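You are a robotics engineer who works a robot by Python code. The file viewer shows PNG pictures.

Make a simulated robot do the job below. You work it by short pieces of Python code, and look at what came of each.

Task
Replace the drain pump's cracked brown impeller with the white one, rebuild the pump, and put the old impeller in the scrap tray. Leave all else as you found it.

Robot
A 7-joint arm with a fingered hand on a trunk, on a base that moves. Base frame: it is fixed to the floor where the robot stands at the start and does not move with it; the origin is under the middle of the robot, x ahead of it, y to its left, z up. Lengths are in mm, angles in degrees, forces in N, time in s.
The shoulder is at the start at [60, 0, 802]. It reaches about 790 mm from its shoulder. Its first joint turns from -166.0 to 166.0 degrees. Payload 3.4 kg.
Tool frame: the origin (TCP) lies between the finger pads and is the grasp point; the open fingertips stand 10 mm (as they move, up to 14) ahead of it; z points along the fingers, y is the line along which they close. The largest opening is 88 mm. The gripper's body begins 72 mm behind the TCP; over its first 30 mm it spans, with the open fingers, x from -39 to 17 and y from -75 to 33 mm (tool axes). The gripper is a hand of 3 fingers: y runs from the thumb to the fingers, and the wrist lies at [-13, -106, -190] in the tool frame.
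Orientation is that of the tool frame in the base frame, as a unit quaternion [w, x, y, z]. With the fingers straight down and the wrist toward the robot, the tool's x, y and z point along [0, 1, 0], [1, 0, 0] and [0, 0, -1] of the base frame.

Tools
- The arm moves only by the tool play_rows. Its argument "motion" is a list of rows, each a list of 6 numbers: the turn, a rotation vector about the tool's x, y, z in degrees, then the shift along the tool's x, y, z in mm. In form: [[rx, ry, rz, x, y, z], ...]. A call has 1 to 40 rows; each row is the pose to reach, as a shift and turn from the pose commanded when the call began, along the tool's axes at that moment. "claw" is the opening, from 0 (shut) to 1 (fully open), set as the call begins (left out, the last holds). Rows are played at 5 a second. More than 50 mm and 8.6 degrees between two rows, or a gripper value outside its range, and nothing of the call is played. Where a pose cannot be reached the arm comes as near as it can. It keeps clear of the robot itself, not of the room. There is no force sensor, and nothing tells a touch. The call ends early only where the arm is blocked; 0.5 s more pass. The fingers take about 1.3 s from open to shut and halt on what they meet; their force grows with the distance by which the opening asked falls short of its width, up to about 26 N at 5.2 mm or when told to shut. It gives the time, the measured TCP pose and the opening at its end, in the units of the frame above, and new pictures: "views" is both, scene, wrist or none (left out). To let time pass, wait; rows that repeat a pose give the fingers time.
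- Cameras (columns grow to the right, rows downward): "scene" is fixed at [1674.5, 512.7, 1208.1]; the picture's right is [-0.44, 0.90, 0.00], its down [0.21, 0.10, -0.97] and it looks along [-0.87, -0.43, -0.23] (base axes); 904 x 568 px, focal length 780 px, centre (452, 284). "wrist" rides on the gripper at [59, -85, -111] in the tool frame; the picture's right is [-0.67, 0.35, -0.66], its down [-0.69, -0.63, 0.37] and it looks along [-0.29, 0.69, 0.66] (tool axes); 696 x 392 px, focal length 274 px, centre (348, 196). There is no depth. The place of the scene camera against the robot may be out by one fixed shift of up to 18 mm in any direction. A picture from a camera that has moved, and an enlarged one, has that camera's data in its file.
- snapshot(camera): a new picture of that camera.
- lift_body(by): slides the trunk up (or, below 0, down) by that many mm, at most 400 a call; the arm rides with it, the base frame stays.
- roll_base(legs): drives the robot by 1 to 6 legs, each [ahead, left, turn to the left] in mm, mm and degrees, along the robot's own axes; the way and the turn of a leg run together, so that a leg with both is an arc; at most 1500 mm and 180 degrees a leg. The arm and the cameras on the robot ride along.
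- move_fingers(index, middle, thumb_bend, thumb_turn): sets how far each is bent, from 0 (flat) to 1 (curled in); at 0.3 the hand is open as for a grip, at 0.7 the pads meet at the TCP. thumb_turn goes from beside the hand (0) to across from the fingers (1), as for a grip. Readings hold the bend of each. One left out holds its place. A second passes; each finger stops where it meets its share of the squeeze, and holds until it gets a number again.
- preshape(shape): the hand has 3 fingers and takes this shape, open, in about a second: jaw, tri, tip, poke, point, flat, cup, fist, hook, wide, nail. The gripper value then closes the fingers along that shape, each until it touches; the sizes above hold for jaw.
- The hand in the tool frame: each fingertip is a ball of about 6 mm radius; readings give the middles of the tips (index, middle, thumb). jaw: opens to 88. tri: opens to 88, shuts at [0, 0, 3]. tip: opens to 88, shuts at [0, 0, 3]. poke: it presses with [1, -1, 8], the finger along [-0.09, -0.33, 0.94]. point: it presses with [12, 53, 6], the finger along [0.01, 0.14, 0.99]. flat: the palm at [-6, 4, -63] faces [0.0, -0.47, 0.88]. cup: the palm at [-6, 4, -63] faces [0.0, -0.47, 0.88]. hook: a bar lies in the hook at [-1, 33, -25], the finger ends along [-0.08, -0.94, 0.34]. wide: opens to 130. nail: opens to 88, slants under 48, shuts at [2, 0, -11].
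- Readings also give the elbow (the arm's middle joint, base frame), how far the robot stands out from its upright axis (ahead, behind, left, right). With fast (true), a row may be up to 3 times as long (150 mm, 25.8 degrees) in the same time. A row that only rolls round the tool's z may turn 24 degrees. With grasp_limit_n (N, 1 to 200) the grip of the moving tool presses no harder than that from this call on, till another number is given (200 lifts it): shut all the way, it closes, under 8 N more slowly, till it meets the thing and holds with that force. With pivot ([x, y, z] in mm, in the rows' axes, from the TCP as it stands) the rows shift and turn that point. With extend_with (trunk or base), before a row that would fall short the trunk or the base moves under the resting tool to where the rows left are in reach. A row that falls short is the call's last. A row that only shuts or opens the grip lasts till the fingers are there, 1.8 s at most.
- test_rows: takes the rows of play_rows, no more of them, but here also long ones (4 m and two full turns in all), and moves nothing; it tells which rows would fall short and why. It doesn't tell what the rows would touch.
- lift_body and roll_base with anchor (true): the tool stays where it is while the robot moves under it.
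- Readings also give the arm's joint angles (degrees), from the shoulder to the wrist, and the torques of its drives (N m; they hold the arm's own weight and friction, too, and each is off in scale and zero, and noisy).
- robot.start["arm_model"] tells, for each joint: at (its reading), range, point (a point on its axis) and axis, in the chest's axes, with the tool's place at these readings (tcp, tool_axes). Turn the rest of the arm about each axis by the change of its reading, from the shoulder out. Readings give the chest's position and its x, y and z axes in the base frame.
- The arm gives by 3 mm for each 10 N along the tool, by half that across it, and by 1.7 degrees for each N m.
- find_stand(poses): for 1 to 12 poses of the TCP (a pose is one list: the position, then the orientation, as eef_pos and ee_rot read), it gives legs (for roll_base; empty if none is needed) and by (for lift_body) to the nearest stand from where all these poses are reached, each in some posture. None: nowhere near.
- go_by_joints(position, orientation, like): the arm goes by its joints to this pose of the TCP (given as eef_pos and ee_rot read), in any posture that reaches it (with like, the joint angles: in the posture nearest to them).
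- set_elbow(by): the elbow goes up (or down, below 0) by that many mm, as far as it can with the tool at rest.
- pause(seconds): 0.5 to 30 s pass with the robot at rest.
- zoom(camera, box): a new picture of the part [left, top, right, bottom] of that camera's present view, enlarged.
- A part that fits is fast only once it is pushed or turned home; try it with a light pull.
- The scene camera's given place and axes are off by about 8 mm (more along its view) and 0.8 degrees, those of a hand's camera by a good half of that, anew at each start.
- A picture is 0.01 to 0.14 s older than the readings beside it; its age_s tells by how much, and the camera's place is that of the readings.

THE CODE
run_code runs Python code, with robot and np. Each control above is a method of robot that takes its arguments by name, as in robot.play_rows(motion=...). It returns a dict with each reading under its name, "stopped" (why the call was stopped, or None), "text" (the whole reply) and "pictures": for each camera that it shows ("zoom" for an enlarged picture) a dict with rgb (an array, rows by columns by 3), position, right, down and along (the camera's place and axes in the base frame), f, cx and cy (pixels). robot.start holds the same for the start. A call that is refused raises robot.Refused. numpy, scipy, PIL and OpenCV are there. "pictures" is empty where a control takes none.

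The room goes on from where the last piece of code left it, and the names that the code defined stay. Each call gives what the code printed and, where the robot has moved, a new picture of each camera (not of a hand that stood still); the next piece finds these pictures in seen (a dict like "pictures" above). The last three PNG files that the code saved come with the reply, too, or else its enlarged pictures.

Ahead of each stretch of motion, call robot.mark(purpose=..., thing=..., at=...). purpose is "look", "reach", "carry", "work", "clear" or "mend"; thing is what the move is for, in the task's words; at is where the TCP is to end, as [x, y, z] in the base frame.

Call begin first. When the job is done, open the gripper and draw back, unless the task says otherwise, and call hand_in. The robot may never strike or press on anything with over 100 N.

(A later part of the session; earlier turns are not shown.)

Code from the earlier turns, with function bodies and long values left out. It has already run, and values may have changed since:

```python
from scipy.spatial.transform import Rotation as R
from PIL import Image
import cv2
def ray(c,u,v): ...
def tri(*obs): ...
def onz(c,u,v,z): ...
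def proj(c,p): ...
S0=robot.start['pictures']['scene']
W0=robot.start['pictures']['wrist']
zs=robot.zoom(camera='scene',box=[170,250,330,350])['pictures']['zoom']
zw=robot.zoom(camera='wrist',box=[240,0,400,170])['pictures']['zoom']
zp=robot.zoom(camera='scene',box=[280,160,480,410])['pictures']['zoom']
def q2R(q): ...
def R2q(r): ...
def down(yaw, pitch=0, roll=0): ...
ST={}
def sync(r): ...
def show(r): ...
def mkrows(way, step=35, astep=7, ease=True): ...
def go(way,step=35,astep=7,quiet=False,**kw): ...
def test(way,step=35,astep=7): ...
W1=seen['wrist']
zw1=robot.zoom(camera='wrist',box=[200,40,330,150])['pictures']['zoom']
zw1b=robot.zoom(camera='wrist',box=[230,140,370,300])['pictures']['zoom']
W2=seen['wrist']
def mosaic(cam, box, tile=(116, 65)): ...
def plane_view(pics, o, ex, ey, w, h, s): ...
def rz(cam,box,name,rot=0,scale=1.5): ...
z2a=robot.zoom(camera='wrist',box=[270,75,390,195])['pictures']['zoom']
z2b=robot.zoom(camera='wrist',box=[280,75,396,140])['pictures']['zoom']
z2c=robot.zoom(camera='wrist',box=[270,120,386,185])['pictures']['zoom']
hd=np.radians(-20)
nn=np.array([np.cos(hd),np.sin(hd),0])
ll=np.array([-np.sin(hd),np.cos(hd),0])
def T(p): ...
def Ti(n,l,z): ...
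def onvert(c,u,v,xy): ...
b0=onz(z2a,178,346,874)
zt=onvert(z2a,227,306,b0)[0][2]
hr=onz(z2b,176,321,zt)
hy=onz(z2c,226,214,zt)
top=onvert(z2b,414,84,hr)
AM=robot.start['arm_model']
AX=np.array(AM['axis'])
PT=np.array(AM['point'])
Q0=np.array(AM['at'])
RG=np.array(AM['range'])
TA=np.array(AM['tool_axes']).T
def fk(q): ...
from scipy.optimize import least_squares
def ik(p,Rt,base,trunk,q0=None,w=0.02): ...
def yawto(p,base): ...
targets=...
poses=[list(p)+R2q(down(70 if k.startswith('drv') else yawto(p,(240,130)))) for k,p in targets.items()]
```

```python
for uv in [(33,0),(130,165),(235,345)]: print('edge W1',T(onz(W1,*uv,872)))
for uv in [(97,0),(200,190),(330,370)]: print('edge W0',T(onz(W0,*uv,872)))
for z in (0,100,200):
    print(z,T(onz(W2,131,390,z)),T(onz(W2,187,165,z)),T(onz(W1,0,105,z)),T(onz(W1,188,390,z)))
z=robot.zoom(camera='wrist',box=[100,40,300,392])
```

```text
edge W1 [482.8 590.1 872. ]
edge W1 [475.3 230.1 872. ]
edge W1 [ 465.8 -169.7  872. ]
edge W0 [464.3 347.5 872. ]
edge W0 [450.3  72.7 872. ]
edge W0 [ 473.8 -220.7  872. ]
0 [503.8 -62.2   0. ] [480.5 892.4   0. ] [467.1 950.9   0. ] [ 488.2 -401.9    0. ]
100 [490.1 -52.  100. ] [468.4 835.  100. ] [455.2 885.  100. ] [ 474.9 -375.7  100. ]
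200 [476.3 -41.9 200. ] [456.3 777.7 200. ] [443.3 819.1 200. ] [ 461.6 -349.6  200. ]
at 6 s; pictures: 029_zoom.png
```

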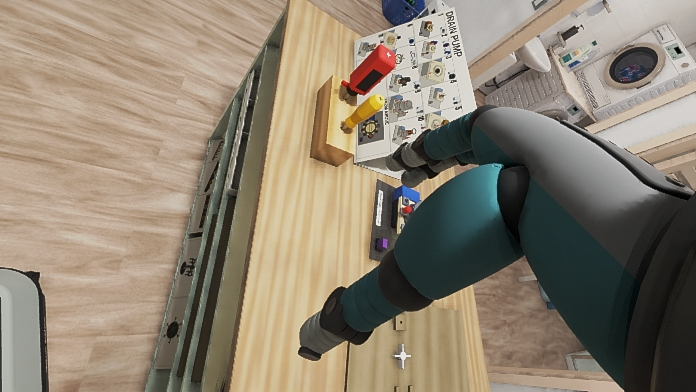

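```python
robot.mark(purpose='reach',thing='red screwdriver',at=[640,-25,1300])
r=robot.roll_base(legs=[[225,183,-20]]);show(r);sync(r);print(r['text'])
print(T(np.r_[r['robot x, y, heading'][:2],0]))
```

```text
{'stopped': None, 'clock': 8.2, 'eef_pos': [637.5, -25.9, 1302.0], 'ee_rot': [0.001, 0.576, 0.817, -0.001], 'width': 87.8, 'bend': [0.3, 0.3, 0.3, 0.97], 'joint angles': [-11.4, 4.3, -33.8, 56.8, 34.7, 98.0, -50.2], 'joint torques': [-0.59, -5.63, 0.34, -4.73, 0.33, -0.39, 0.03], 'robot x, y, heading': [251.6, 139.6, -20.4], 'trunk travel left (down, up)': [-525.0, 65.0], 'elbow': [350.0, 92.0, 1310.3]}
clock: 8.2
eef_pos: [637.5, -25.9, 1302.0]
ee_rot: [0.001, 0.576, 0.817, -0.001]
width: 87.8
shape: jaw
bend: [0.3, 0.3, 0.3, 0.97]
fingertips: [[4.5, 49.2, 1.8], [-9.2, 50.6, 3.5], [0.0, -50.2, 1.1]]
joint angles: [-11.4, 4.3, -33.8, 56.8, 34.7, 98.0, -50.2]
joint torques: [-0.59, -5.63, 0.34, -4.73, 0.33, -0.39, 0.03]
elbow: [350.0, 92.0, 1310.3]
trunk travel left (down, up): [-525.0, 65.0]
robot x, y, heading: [251.6, 139.6, -20.4]
stands out: [479.0, 277.0, 268.0, 276.0]
chest position: [250.5, 141.2, 1051.9]
chest axes: [[0.938, -0.3468, 0.0008], [0.3468, 0.938, -0.0002], [-0.0007, 0.0004, 1.0]]
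[188.7 217.2   0. ]
at 8 s; pictures: scene, wrist
```

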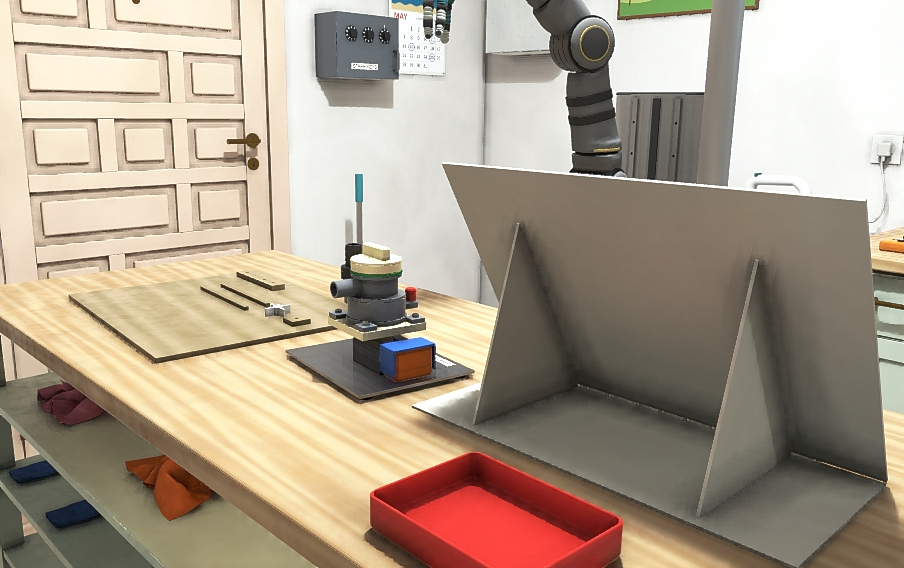

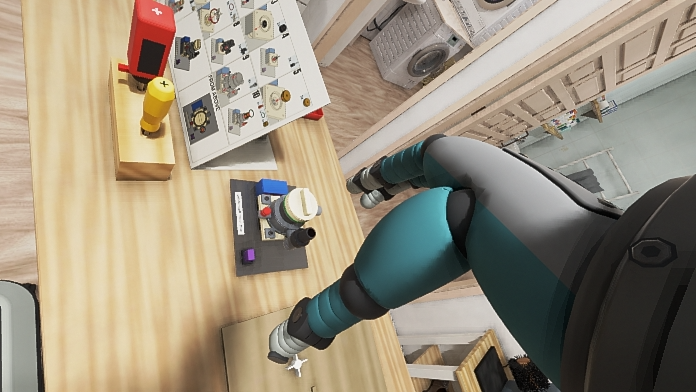

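```python
W3=seen['wrist']
z3a=robot.zoom(camera='wrist',box=[95,0,211,110])['pictures']['zoom']
z3b=robot.zoom(camera='wrist',box=[220,185,336,255])['pictures']['zoom']
z3c=robot.zoom(camera='wrist',box=[170,0,340,175])['pictures']['zoom']
```

```text
at 8 s; pictures: 032_zoom.png, 033_zoom.png, 034_zoom.png
```

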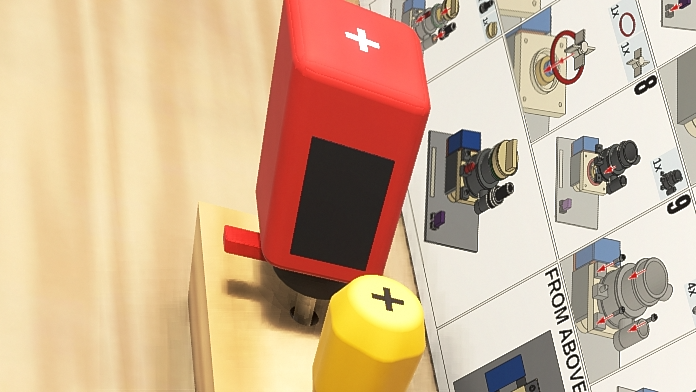

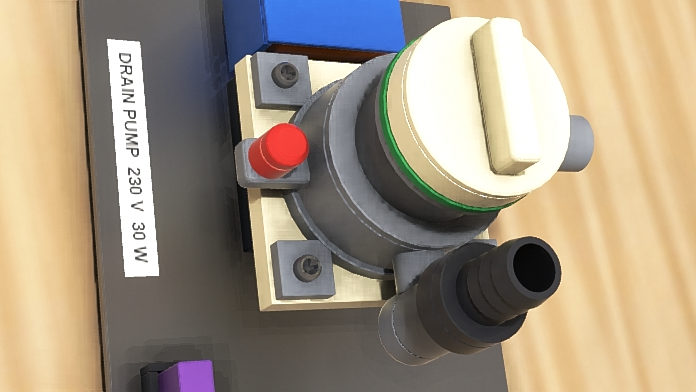

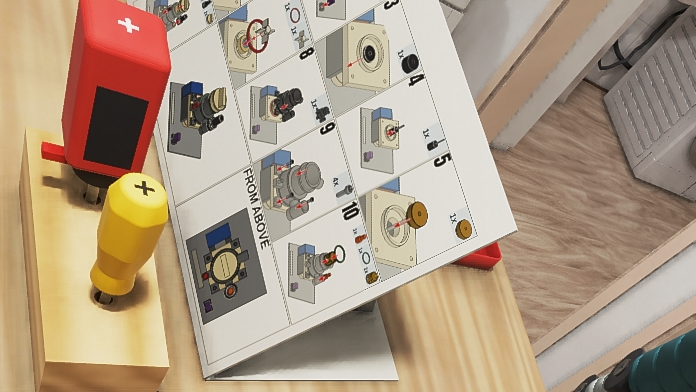

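```python
def crop(c,box,name,s=4,gain=1.0,gamma=1.0):
    im=c['rgb'][box[1]:box[3],box[0]:box[2]].astype(float)/255
    im=np.clip((im*gain)**gamma,0,1)
    im=cv2.resize((im*255).astype(np.uint8),None,fx=s,fy=s,interpolation=cv2.INTER_CUBIC)
    Image.fromarray(im).save(name)
crop(z2b,[140,190,330,350],'a.png',5,1.2,0.7)
crop(z3a,[200,190,430,350],'b.png',4,1.2,0.7)
```

```text
at 8 s; pictures: a.png, b.png
```

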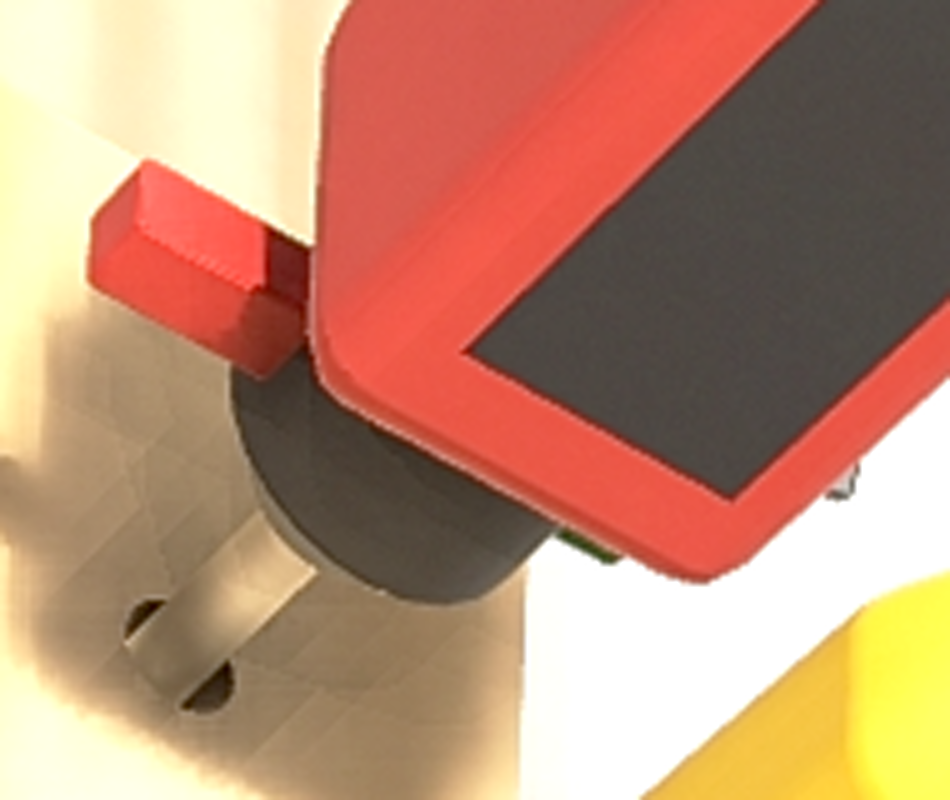

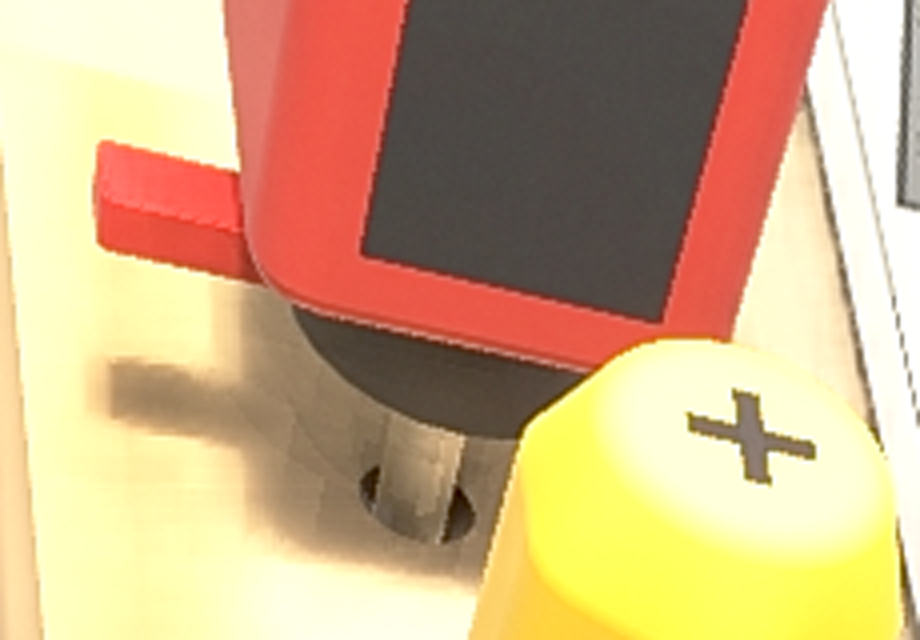

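```python
import time
print({a:b for a,b in z3b.items() if a!='rgb'},z3b['rgb'].shape)
print({a:b for a,b in W3.items() if a!='rgb'})
print({a:b for a,b in zp.items() if a!='rgb'},zp['rgb'].shape)
t=time.time();z=robot.zoom(camera='wrist',box=[0,0,116,65])['pictures']['zoom'];print(time.time()-t,z['f'],z['cx'],z['cy'],z['rgb'].shape)
z=robot.zoom(camera='scene',box=[300,240,450,334])['pictures']['zoom'];print(z['f'],z['cx'],z['cy'],z['rgb'].shape)
```

```text
{'position': array([ 538.5,    2.9, 1413.3]), 'right': array([ 0.6, -0.5,  0.7]), 'down': array([-0.4, -0.9, -0.4]), 'along': array([ 0.8, -0. , -0.7]), 'f': 1534.8, 'cx': 740.0, 'cy': 61.6, 'age_s': 0.05} (392, 696, 3)
{'position': array([ 538.5,    2.9, 1413.3]), 'right': array([ 0.6, -0.5,  0.7]), 'down': array([-0.4, -0.9, -0.4]), 'along': array([ 0.8, -0. , -0.7]), 'f': 274.1, 'cx': 348.0, 'cy': 196.0, 'age_s': 0.05}
{'position': array([1674.5,  512.7, 1208.1]), 'right': array([-0.4,  0.9,  0. ]), 'down': array([ 0.2,  0.1, -1. ]), 'along': array([-0.9, -0.4, -0.2]), 'f': 1772.8, 'cx': 615.6, 'cy': 281.7, 'age_s': 0.04} (568, 904, 3)
0.9117481708526611 1644.4 2088.0 1176.0 (392, 696, 3)
4702.5 916.1 265.9 (568, 904, 3)
at 8 s; pictures: 035_zoom.png, 036_zoom.png
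```

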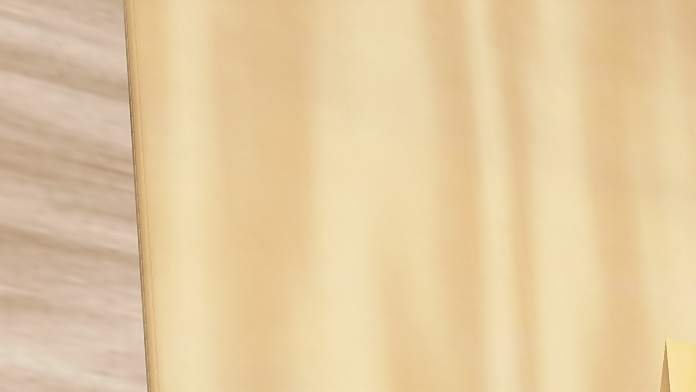

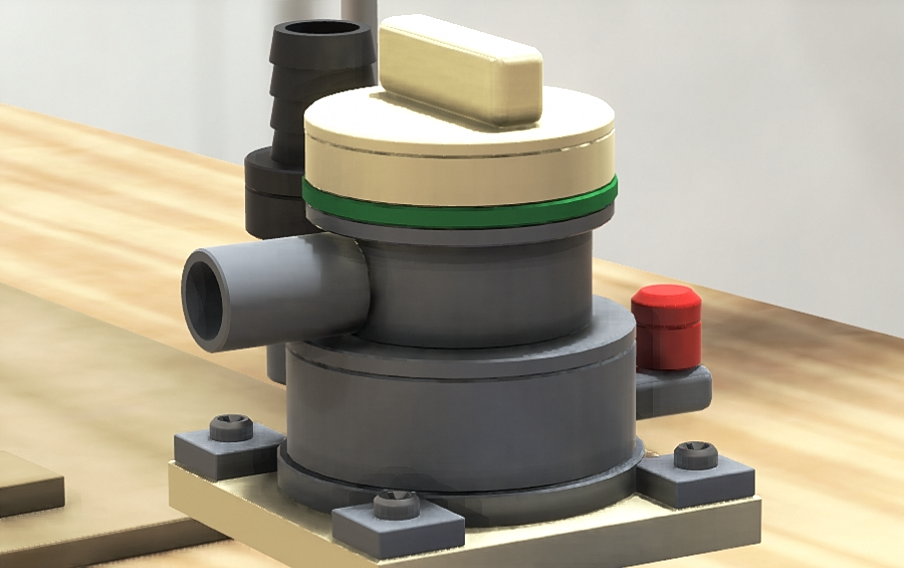

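```python
V={}
def grab(cam,box,name):
    tw,th=(116,65) if cam=='wrist' else (150,94)
    Wd,H=(696,392) if cam=='wrist' else (904,568)
    f0=274.07 if cam=='wrist' else 780.3
    x0,y0,x1,y1=box;s=6
    can=np.zeros(((y1-y0)*s,(x1-x0)*s,3),np.uint8)
    F=f0*s;CX=(Wd/2-x0)*s;CY=(H/2-y0)*s
    nx=max(1,int(np.ceil((x1-x0-3)/(tw-3))));ny=max(1,int(np.ceil((y1-y0-3)/(th-3))))
    for x in np.linspace(x0,max(x0,x1-tw),nx):
        for y in np.linspace(y0,max(y0,y1-th),ny):
            x=int(min(round(x),Wd-tw));y=int(min(round(y),H-th))
            z=robot.zoom(camera=cam,box=[x,y,x+tw,y+th])['pictures']['zoom']
            k=F/z['f'];M=np.array([[k,0,CX-k*z['cx']+.5*k-.5],[0,k,CY-k*z['cy']+.5*k-.5]])
            im=cv2.warpAffine(np.ascontiguousarray(z['rgb']),M,can.shape[1::-1],flags=cv2.INTER_CUBIC)
            m=cv2.warpAffine(np.ones(z['rgb'].shape[:2],np.uint8),M,can.shape[1::-1],flags=cv2.INTER_NEAREST)>0
            if nx*ny>1: m=cv2.erode(m.astype(np.uint8),np.ones((3,3),np.uint8))>0
            can[m]=im[m]
    c={k:z[k] for k in ('position','right','down','along')};c.update(rgb=can,f=F,cx=CX,cy=CY,cam=cam,read=ST['last'])
    V[name]=c;return c
def sub(c,box,s=1,name=None,gain=1,gamma=1):
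    x0,y0,x1,y1=[int(b) for b in box];H,Wd=c['rgb'].shape[:2]
    M=np.array([[s,0,-x0*s+.5*s-.5],[0,s,-y0*s+.5*s-.5]],float)
    im=cv2.warpAffine(np.ascontiguousarray(c['rgb']),M,(int((x1-x0)*s),int((y1-y0)*s)),flags=cv2.INTER_CUBIC if s>=1 else cv2.INTER_AREA)
    if gain!=1 or gamma!=1: im=(np.clip(im/255*gain,0,1)**gamma*255).astype(np.uint8)
    d=dict(c);d.update(rgb=im,f=c['f']*s,cx=(c['cx']-x0)*s,cy=(c['cy']-y0)*s)
    if name: Image.fromarray(im).save(name)
    return d
def save(c,name): Image.fromarray(c['rgb']).save(name)
g=grab('wrist',[100,0,440,392],'W3')
gs=grab('scene',[190,230,490,410],'S')
save(gs,'a.png');sub(g,[0,0,2040,2352],0.6,'b.png');
```

```text
at 8 s; pictures: a.png, b.png
```

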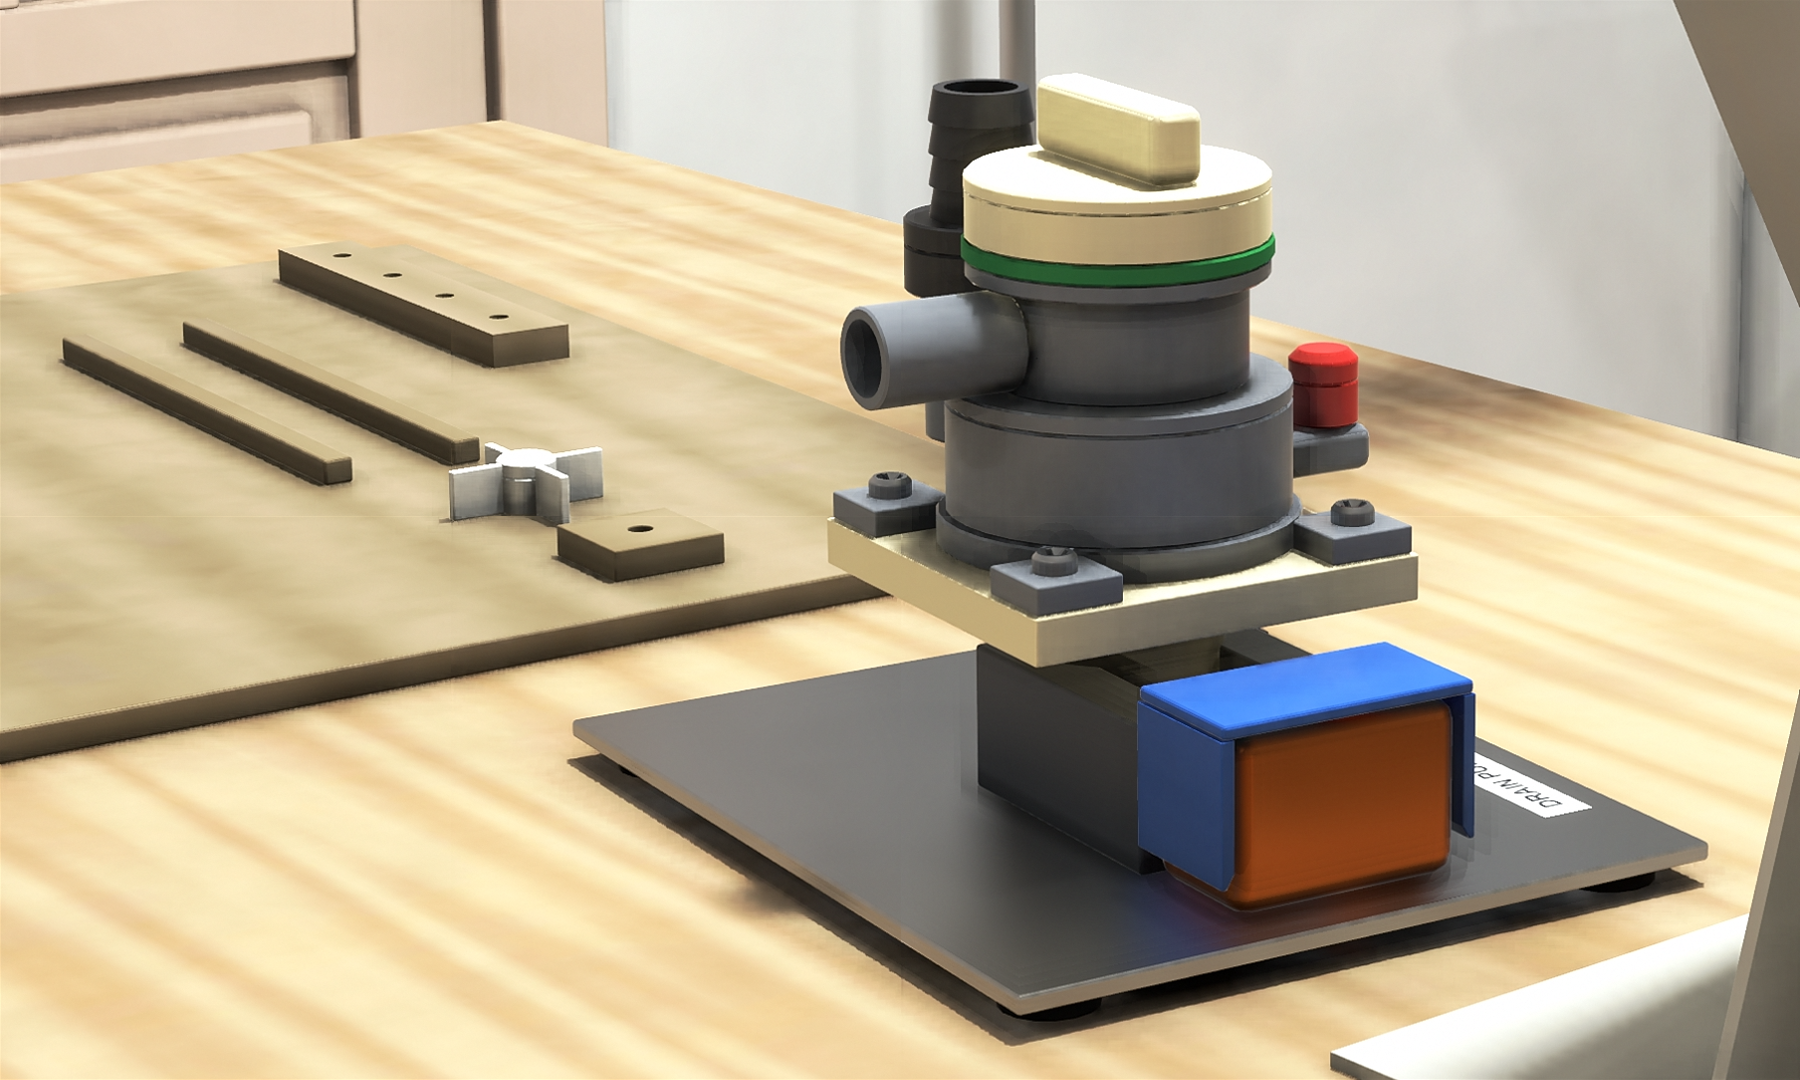

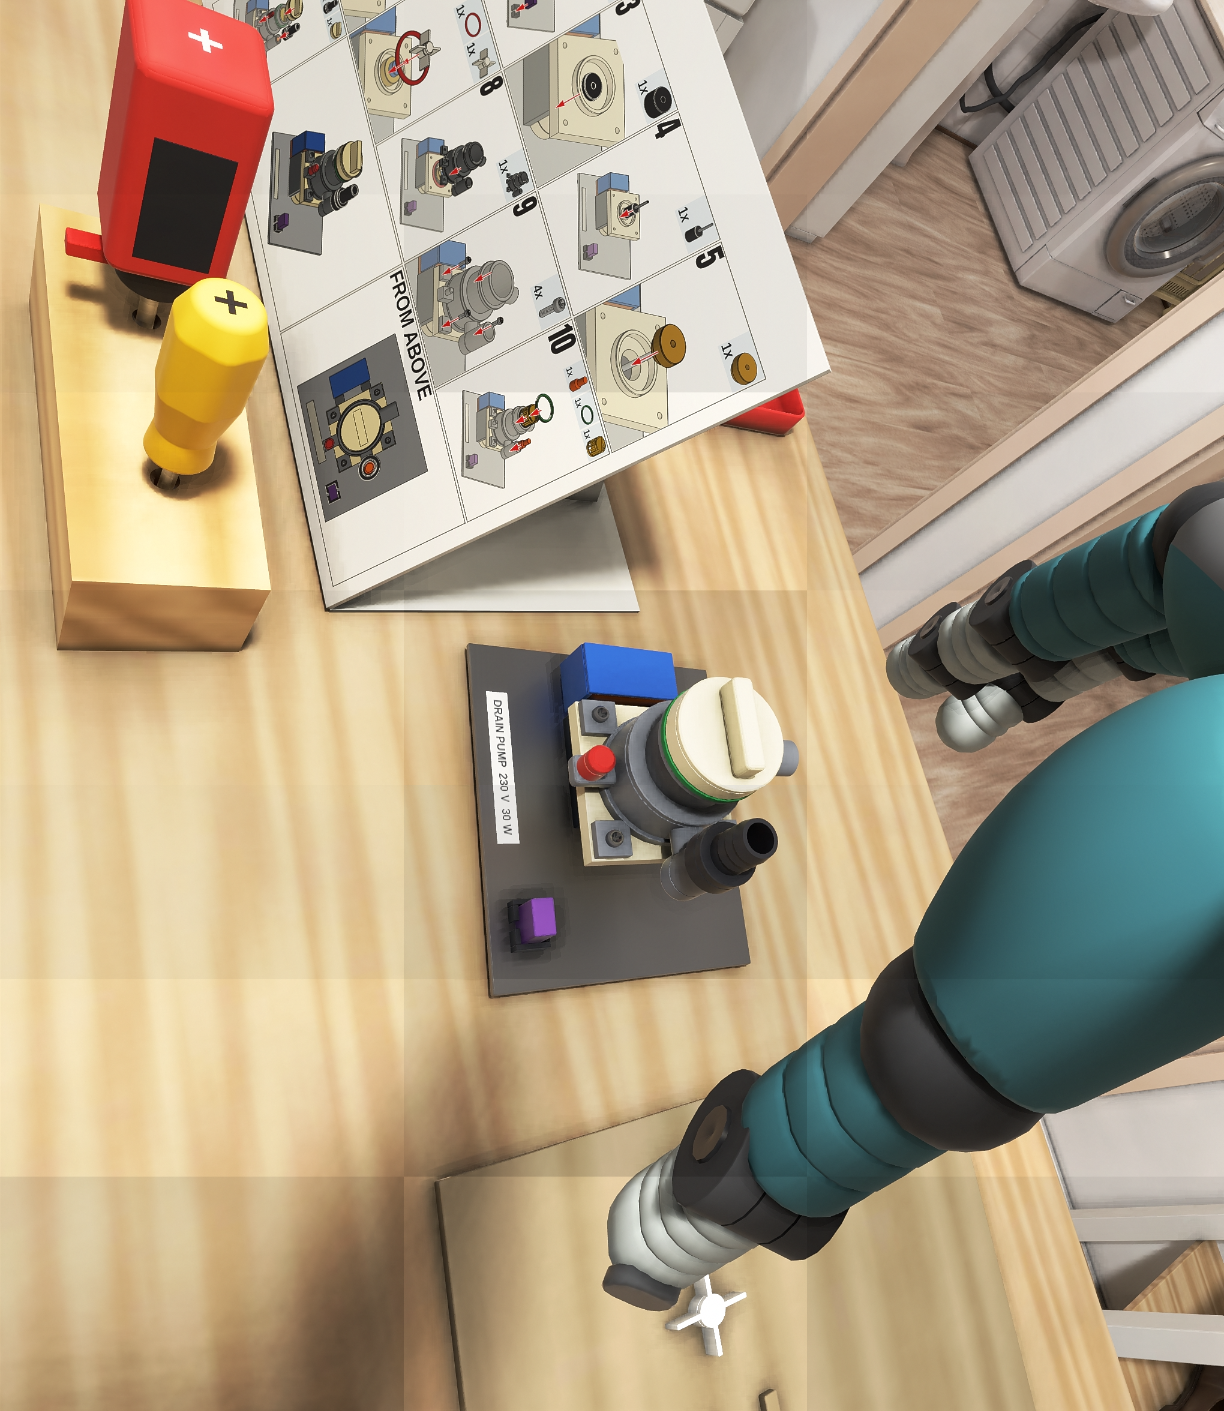

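```python
def dT(y,p=0,r=0): return down(y-20,p,r)
robot.mark(purpose='reach',thing='red screwdriver',at=[float(x) for x in Ti(600,500,1165)])
r=robot.lift_body(by=58);sync(r)
r=go([(Ti(600,500,1165),dT(80))],step=40,claw=0.85)
print(T(r['eef_pos']))
```

```text
{'stopped': None, 'clock': 12.0, 'eef_pos': [735.0, 263.5, 1167.8], 'ee_rot': [-0.001, 0.26, 0.966, -0.001], 'width': 74.9, 'bend': [0.36, 0.36, 0.36, 0.98], 'joint angles': [-33.5, 9.5, -7.3, 87.4, 34.0, 63.6, -63.7], 'joint torques': [0.04, -8.68, 0.33, -5.6, 0.43, -0.3, 0.0], 'robot x, y, heading': [251.4, 139.5, -20.4], 'trunk travel left (down, up)': [-583.0, 7.0], 'elbow': [381.1, 132.9, 1360.5]}
err [ 0.2 -1.1  2.8] [-0.1  0.1 -0.1]
[ 600.6  499.  1167.8]
at 12 s; pictures: scene, wrist
```

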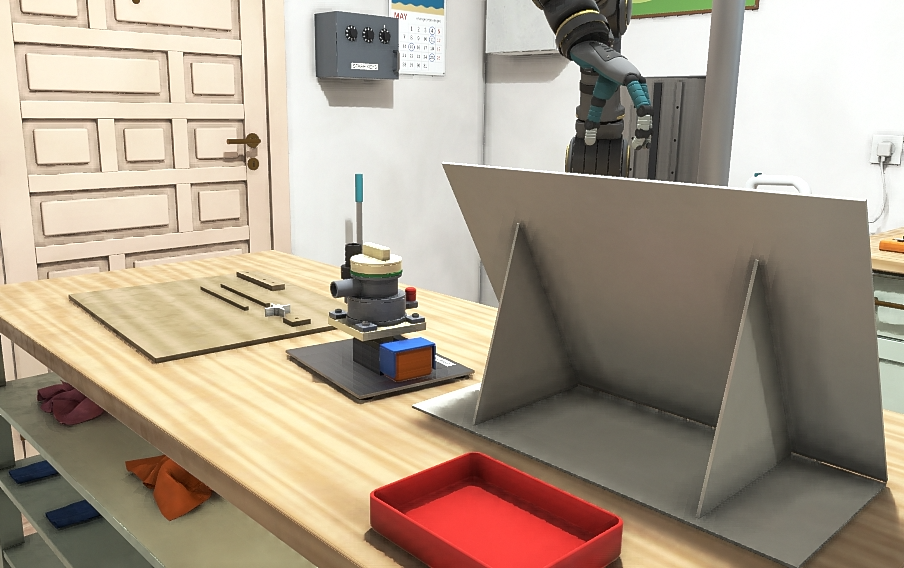

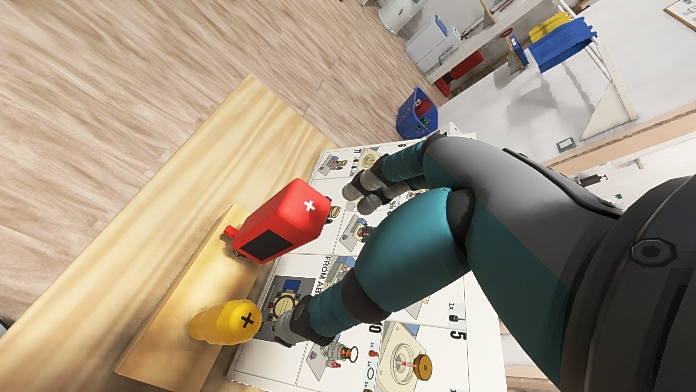

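```python
g4=grab('wrist',[100,140,400,392],'W4');save(g4,'a.png')
sub(V['W3'],[0,0,700,1150],1.2,'b.png');sub(V['W3'],[700,950,1400,1700],2,'c.png');
```

```text
at 12 s; pictures: a.png, b.png, c.png
```

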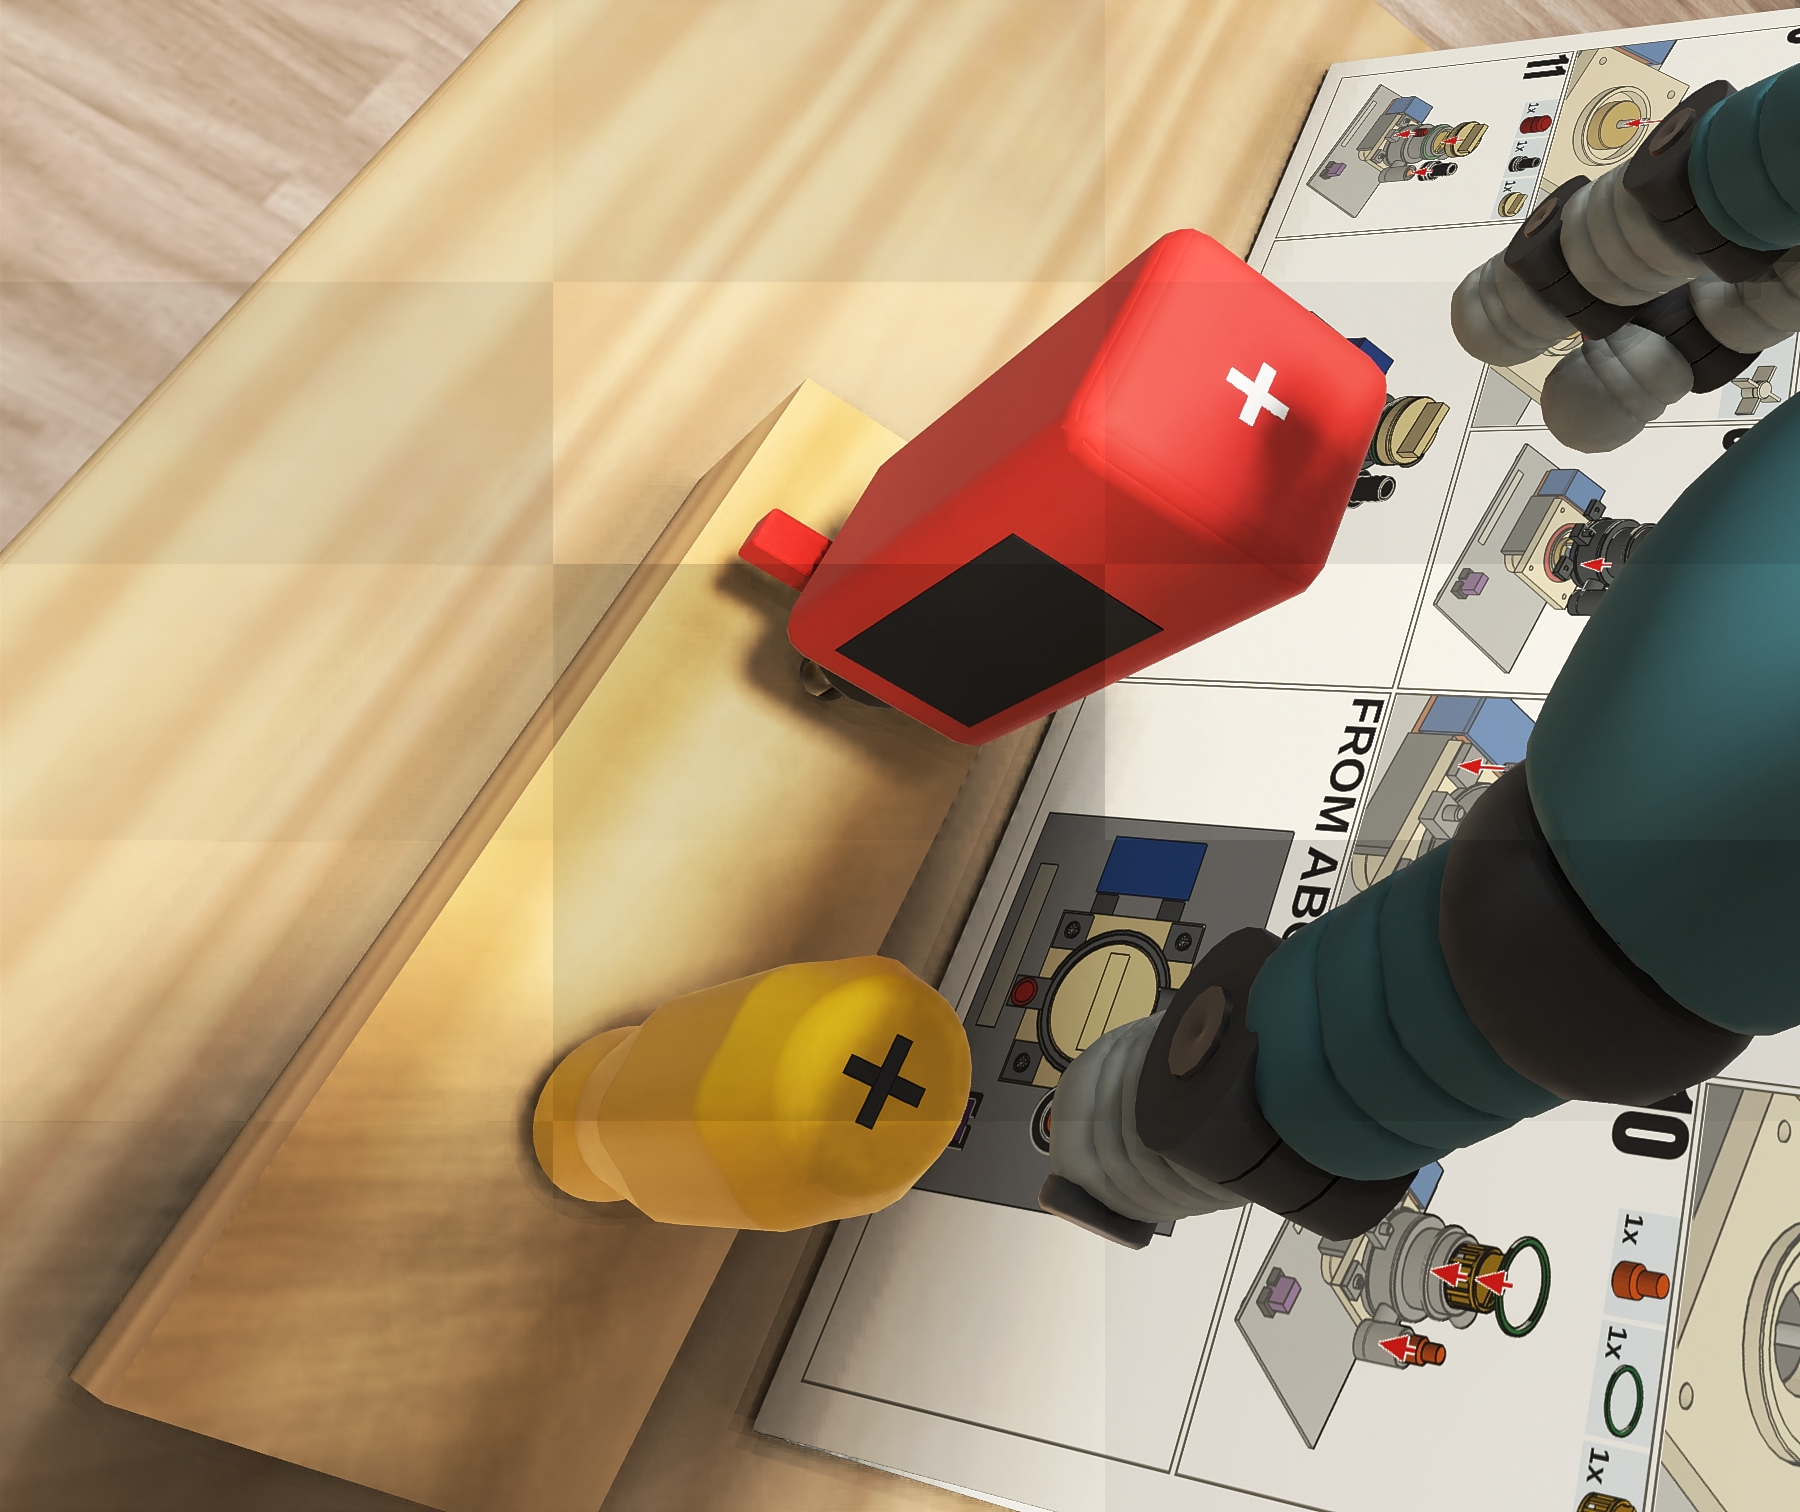

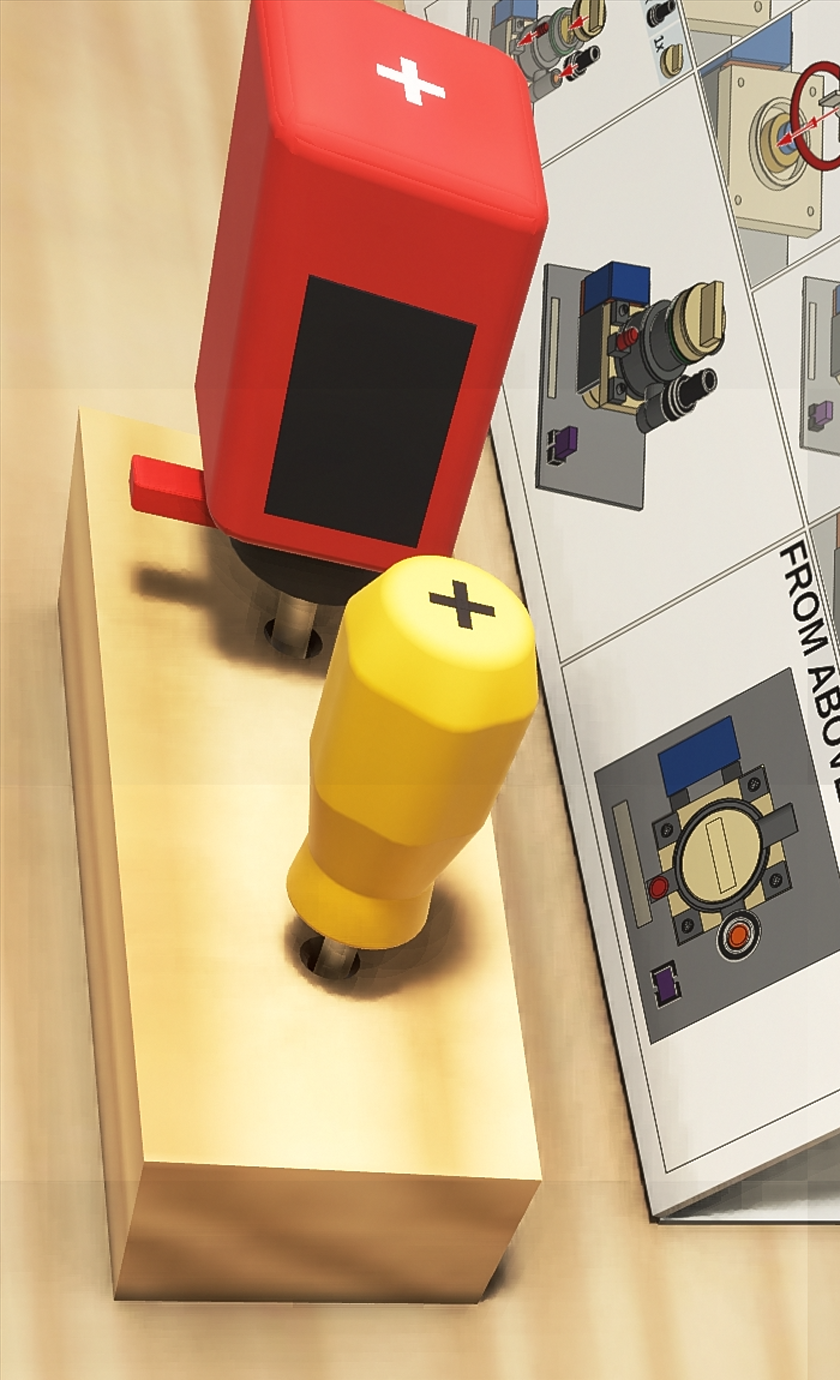

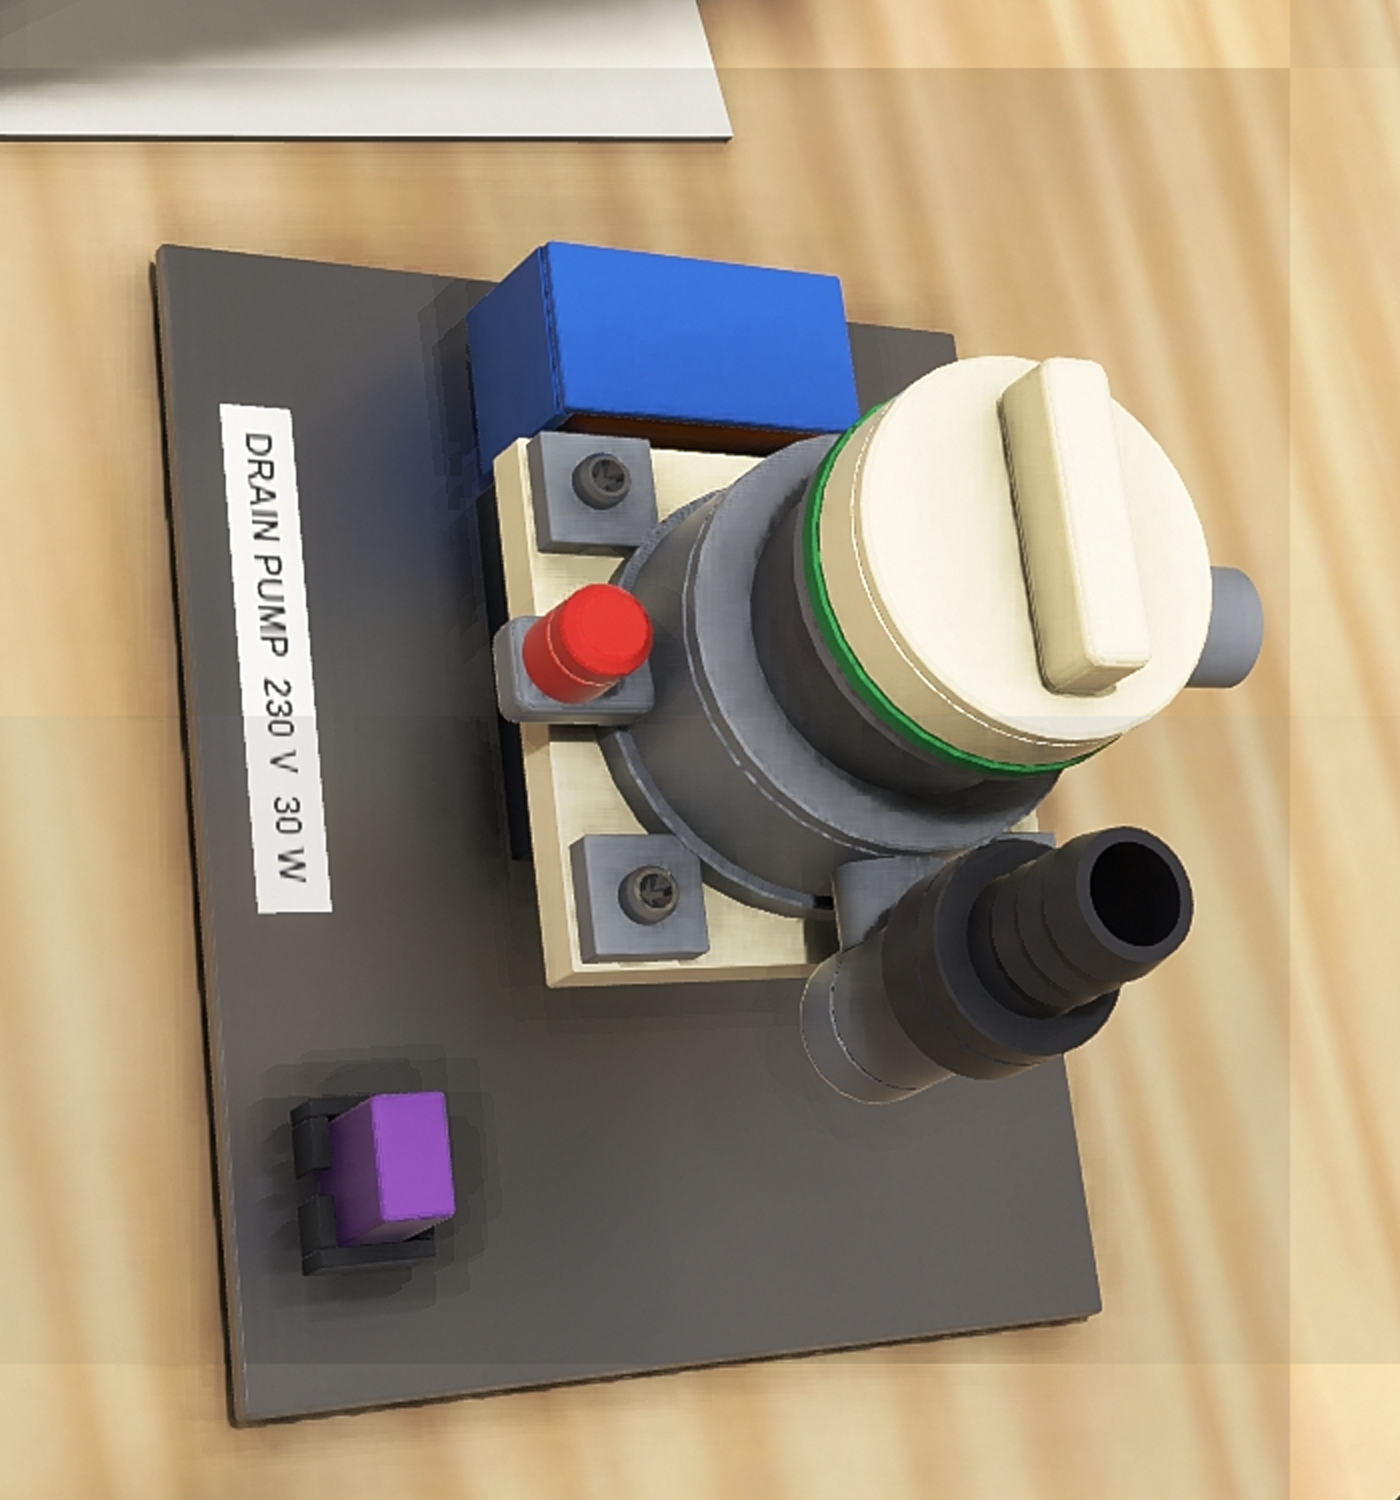

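```python
W3b=sub(V['W3'],[0,0,700,1150],1.2);W3c=sub(V['W3'],[700,950,1400,1700],2);W3d=sub(V['W3'],[0,0,2040,2352],0.6)
OBS=[]
def add(view,c,**pts):
    for k,uv in pts.items(): OBS.append((view,{a:b for a,b in c.items() if a not in('rgb','read')},k,np.array(uv[:2],float),uv[2] if len(uv)>2 else 1.0))
add('S',V['S'],hose=(980,87),redcap=(1323,350),sFL=(1353,504),sBL=(1054,553),sBR=(890,477),pFL=(1707,843),pBL=(1023,997),pBR=(574,721),bb=(1331,1051),imp=(526,457),bh=(640,528),h1=(499,316),h2=(444,295),h3=(392,274),h4=(342,255),lFL=(1592,808),lBL=(1547,818),bluFL=(1473,682),bluBL=(1222,730),cFL=(1418,558))
add('S',zp,btop=(594,7))
add('W3',W3c,hose=(1135,893,2),redcap=(610,630,2),sFL=(606,476,2),sFR=(657,888,2),pFL=(163,245,2),pBL=(952,335,2),pBR=(1101,1310,2),pFR=(243,1421,2),bb=(732,135,2),lFL=(220,404,2),lBL=(290,409,2),lFR=(258,913,2),lBR=(332,911,2),bluFL=(549,242,2),bluBL=(839,278,2),cFL=(527,438,2))
add('W3',W3d,imp=(711,1310),matFL=(438,1181),btop=(830,371))
add('W3',W3b,rplus=(411,80),yplus=(462,604),padTL=(310,275),padTR=(477,325),padBR=(416,548),padBL=(265,513),kFL=(79,407),kFR=(145,1161),kBR=(542,1180),kbot=(114,1299),hr=(293,637),hy=(330,960),shc=(667,1173),fa1=(594,772),fa2=(790,667),fa3=(650,1044))
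add('W4',V['W4'],rplus=(1257,394),yplus=(884,1082),padTL=(1012,533),padTR=(1164,629),padBR=(969,727),padBL=(835,650),kFL=(807,378),kFR=(104,1403),kbot=(72,1378),shc=(802,1382),fa1=(1048,813),fa2=(1294,831))
add('W2',z2b,rplus=(414,84),padTL=(333,160),padTR=(388,195),padBR=(272,290),padBL=(232,262),kFL=(113,192),hr=(176,321))
add('W2',z2c,yplus=(431,54),kFR=(139,293),kBR=(291,355),kbot=(49,368),hy=(226,214),shc=(301,377),fa2=(442,117),fa3=(308,304))
add('W1',zw1,hose=(431,184),redcap=(297,157),sFL=(283,135),sFR=(325,221),pFL=(157,112),pFR=(268,354),pBR=(441,337),bb=(275,85),lFL=(184,146),lBL=(199,146),lFR=(234,254),lBR=(249,253))
add('W1',zw1b,imp=(353,120),bh=(325,75),h1=(375,285),h2=(391,314),h3=(408,345),matFL=(214,72))
add('W0',zw,imp=(455,333),bh=(419,279),hose=(432,13),pBR=(406,184),pFR=(286,173),matFL=(300,257))
CAL={'w':np.zeros(6),'s':np.zeros(6),'v':{}}
def cam_adj(c,d):
    A=np.array([c['right'],c['down'],c['along']],float).T
    A2=A@R.from_rotvec(np.radians(d[3:6])).as_matrix()
    o=dict(c);o.update(position=np.array(c['position'])+A@d[:3],right=A2[:,0],down=A2[:,1],along=A2[:,2]);return o
def isscene(c): return abs(c['position'][0]-1674.5)<0.2 and abs(c['position'][1]-512.7)<0.2
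def C(c,view=None):
    if c.get('adj'): return c
    o=cam_adj(c,CAL['s'] if isscene(c) else CAL['w']+CAL['v'].get(view,0));o['adj']=True;return o
LM={};EXTRA=[]
def BA(verbose=True,sp=0.35,sa=0.06):
    cnt={}
    for o in OBS: cnt.setdefault(o[2],set()).add(o[0])
    names=[k for k in cnt if len(cnt[k])>1];views=sorted({o[0] for o in OBS if o[0]!='S'})
    ob=[o for o in OBS if o[2] in names]
    X0=np.array([LM[k] if k in LM else tri(*[(C(o[1]),*o[3]) for o in ob if o[2]==k])[0] for k in names])
    x0=np.r_[CAL['w'],CAL['s'],np.zeros(6*len(views)),X0.ravel()]
    A=np.array([np.array([o[1]['right'],o[1]['down'],o[1]['along']]).T for o in ob]);P=np.array([o[1]['position'] for o in ob])
    F=np.array([o[1]['f'] for o in ob]);CC=np.array([[o[1]['cx'],o[1]['cy']] for o in ob]);UV=np.array([o[3] for o in ob]);SG=np.array([o[4] for o in ob])*1.2
    vi=np.array([-1 if o[0]=='S' else views.index(o[0]) for o in ob]);li=np.array([names.index(o[2]) for o in ob])
    def f(x,raw=False):
        dv=x[12:12+6*len(views)].reshape(-1,6);X=x[12+6*len(views):].reshape(-1,3)
        D=np.vstack([dv+x[:6],x[6:12]])[vi]
        q=np.einsum('nji,nj->ni',A,X[li]-P)-D[:,:3]
        q=R.from_rotvec(np.radians(D[:,3:])).inv().apply(q)
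        e=(CC+F[:,None]*q[:,:2]/q[:,2:]-UV)/SG[:,None]
        if raw: return e
        L=dict(zip(names,X))
        ex=np.concatenate([np.atleast_1d(g(L,x)) for g in EXTRA]) if EXTRA else []
        return np.r_[e.ravel(),x[:3]/4,x[3:6]/0.45,x[6:9]/12,x[9:12]/0.8,(dv[:,:3]/sp).ravel(),(dv[:,3:]/sa).ravel(),ex]
    s=least_squares(f,x0,loss='soft_l1',f_scale=1.5)
    x=s.x;CAL['w']=x[:6];CAL['s']=x[6:12];CAL['v']=dict(zip(views,x[12:12+6*len(views)].reshape(-1,6)))
    LM.update(dict(zip(names,x[12+6*len(views):].reshape(-1,3))))
    e=f(x,True);sd=np.sqrt(np.diag(np.linalg.inv(s.jac.T@s.jac)))
    if verbose:
        with np.printoptions(precision=2):
            print('wrist',x[:6],'+-',sd[:6]);print('scene',x[6:12],'+-',sd[6:12]);print('rms',np.sqrt((e**2).mean()))
            for v in views: print(v,CAL['v'][v])
        for o,ee in zip(ob,e):
            if np.linalg.norm(ee)>2.5: print('  big',o[0],o[2],ee)
EXTRA.append(lambda L,x: np.array([L['pFL'][2]-L['pBL'][2],L['pFL'][2]-L['pBR'][2],L['pFL'][2]-L['pFR'][2],L['kFL'][2]-L['kFR'][2],L['kBR'][2]-L['kFR'][2],L['h1'][2]-L['h3'][2],L['h1'][2]-L['h2'][2],L['kFR'][0]-L['kbot'][0],L['kFR'][1]-L['kbot'][1]])/0.3)
BA()
for k,v in LM.items(): print(k,T(v))
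```

```text
wrist [ 4.72 -0.42  3.09 -0.06 -0.38  0.46] +- [3.37 2.08 3.28 0.11 0.11 0.11]
scene [ 3.9   7.51 -2.47  0.79 -0.26 -1.02] +- [4.14 5.84 5.23 0.2  0.18 0.1 ]
rms 0.9075294457052115
W0 [ 0.07 -0.08  0.04  0.01  0.01  0.04]
W1 [ 0.04  0.13 -0.   -0.06  0.03 -0.02]
W2 [-0.03 -0.1  -0.06  0.03 -0.02  0.02]
W3 [-0.18  0.03  0.07  0.03 -0.02 -0.04]
W4 [ 0.11  0.02 -0.02 -0.02 -0.01  0.01]
  big W2 padBR [10.7  0.4]
  big W0 hose [1.2 2.6]
hose [ 807.2  253.8 1026.1]
redcap [764.6 317.6 973.3]
sFL [784.7 351.  949.5]
pFL [749.2 421.1 886.1]
pBL [906.9 399.6 886.2]
pBR [880.2 201.3 886. ]
bb [872.1 446.9 880.6]
imp [793.   37.9 898.9]
bh [797.8  98.4 893.7]
h1 [ 705.9 -121.8  895.5]
h2 [ 704.  -156.   895.5]
h3 [ 701.1 -191.7  895.6]
lFL [752.8 390.8 886.7]
lBL [764.6 389.6 886.8]
bluFL [798.5 403.5 926.2]
bluBL [855.8 395.4 926.2]
cFL [777.4 362.7 939.2]
btop [ 831.   446.6 1142.9]
sFR [775.9 281.5 949.4]
pFR [721.5 222.1 886. ]
lFR [739.9 300.8 887.9]
lBR [751.6 299.  888.9]
matFL [680.3 145.9 885.2]
rplus [ 602.7  559.4 1107.4]
yplus [ 604.8  471.3 1076.8]
padTL [ 589.8  539.3 1076.2]
padTR [ 615.8  538.6 1076.5]
padBR [ 616.2  538.4 1011.8]
padBL [ 590.3  538.8 1012.1]
kFL [571.  612.2 949.9]
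kFR [566.  422.1 949.9]
kBR [635.9 420.3 949.9]
kbot [566.2 422.1 880.9]
hr [604.3 558.3 950.9]
hy [601.8 472.  952. ]
shc [681.1 452.6 892. ]
fa1 [680.6 575.3 895.4]
fa2 [715.4 576.3 954.1]
fa3 [681.7 489.3 896. ]
at 12 s; pictures: none, as the robot has not moved
```

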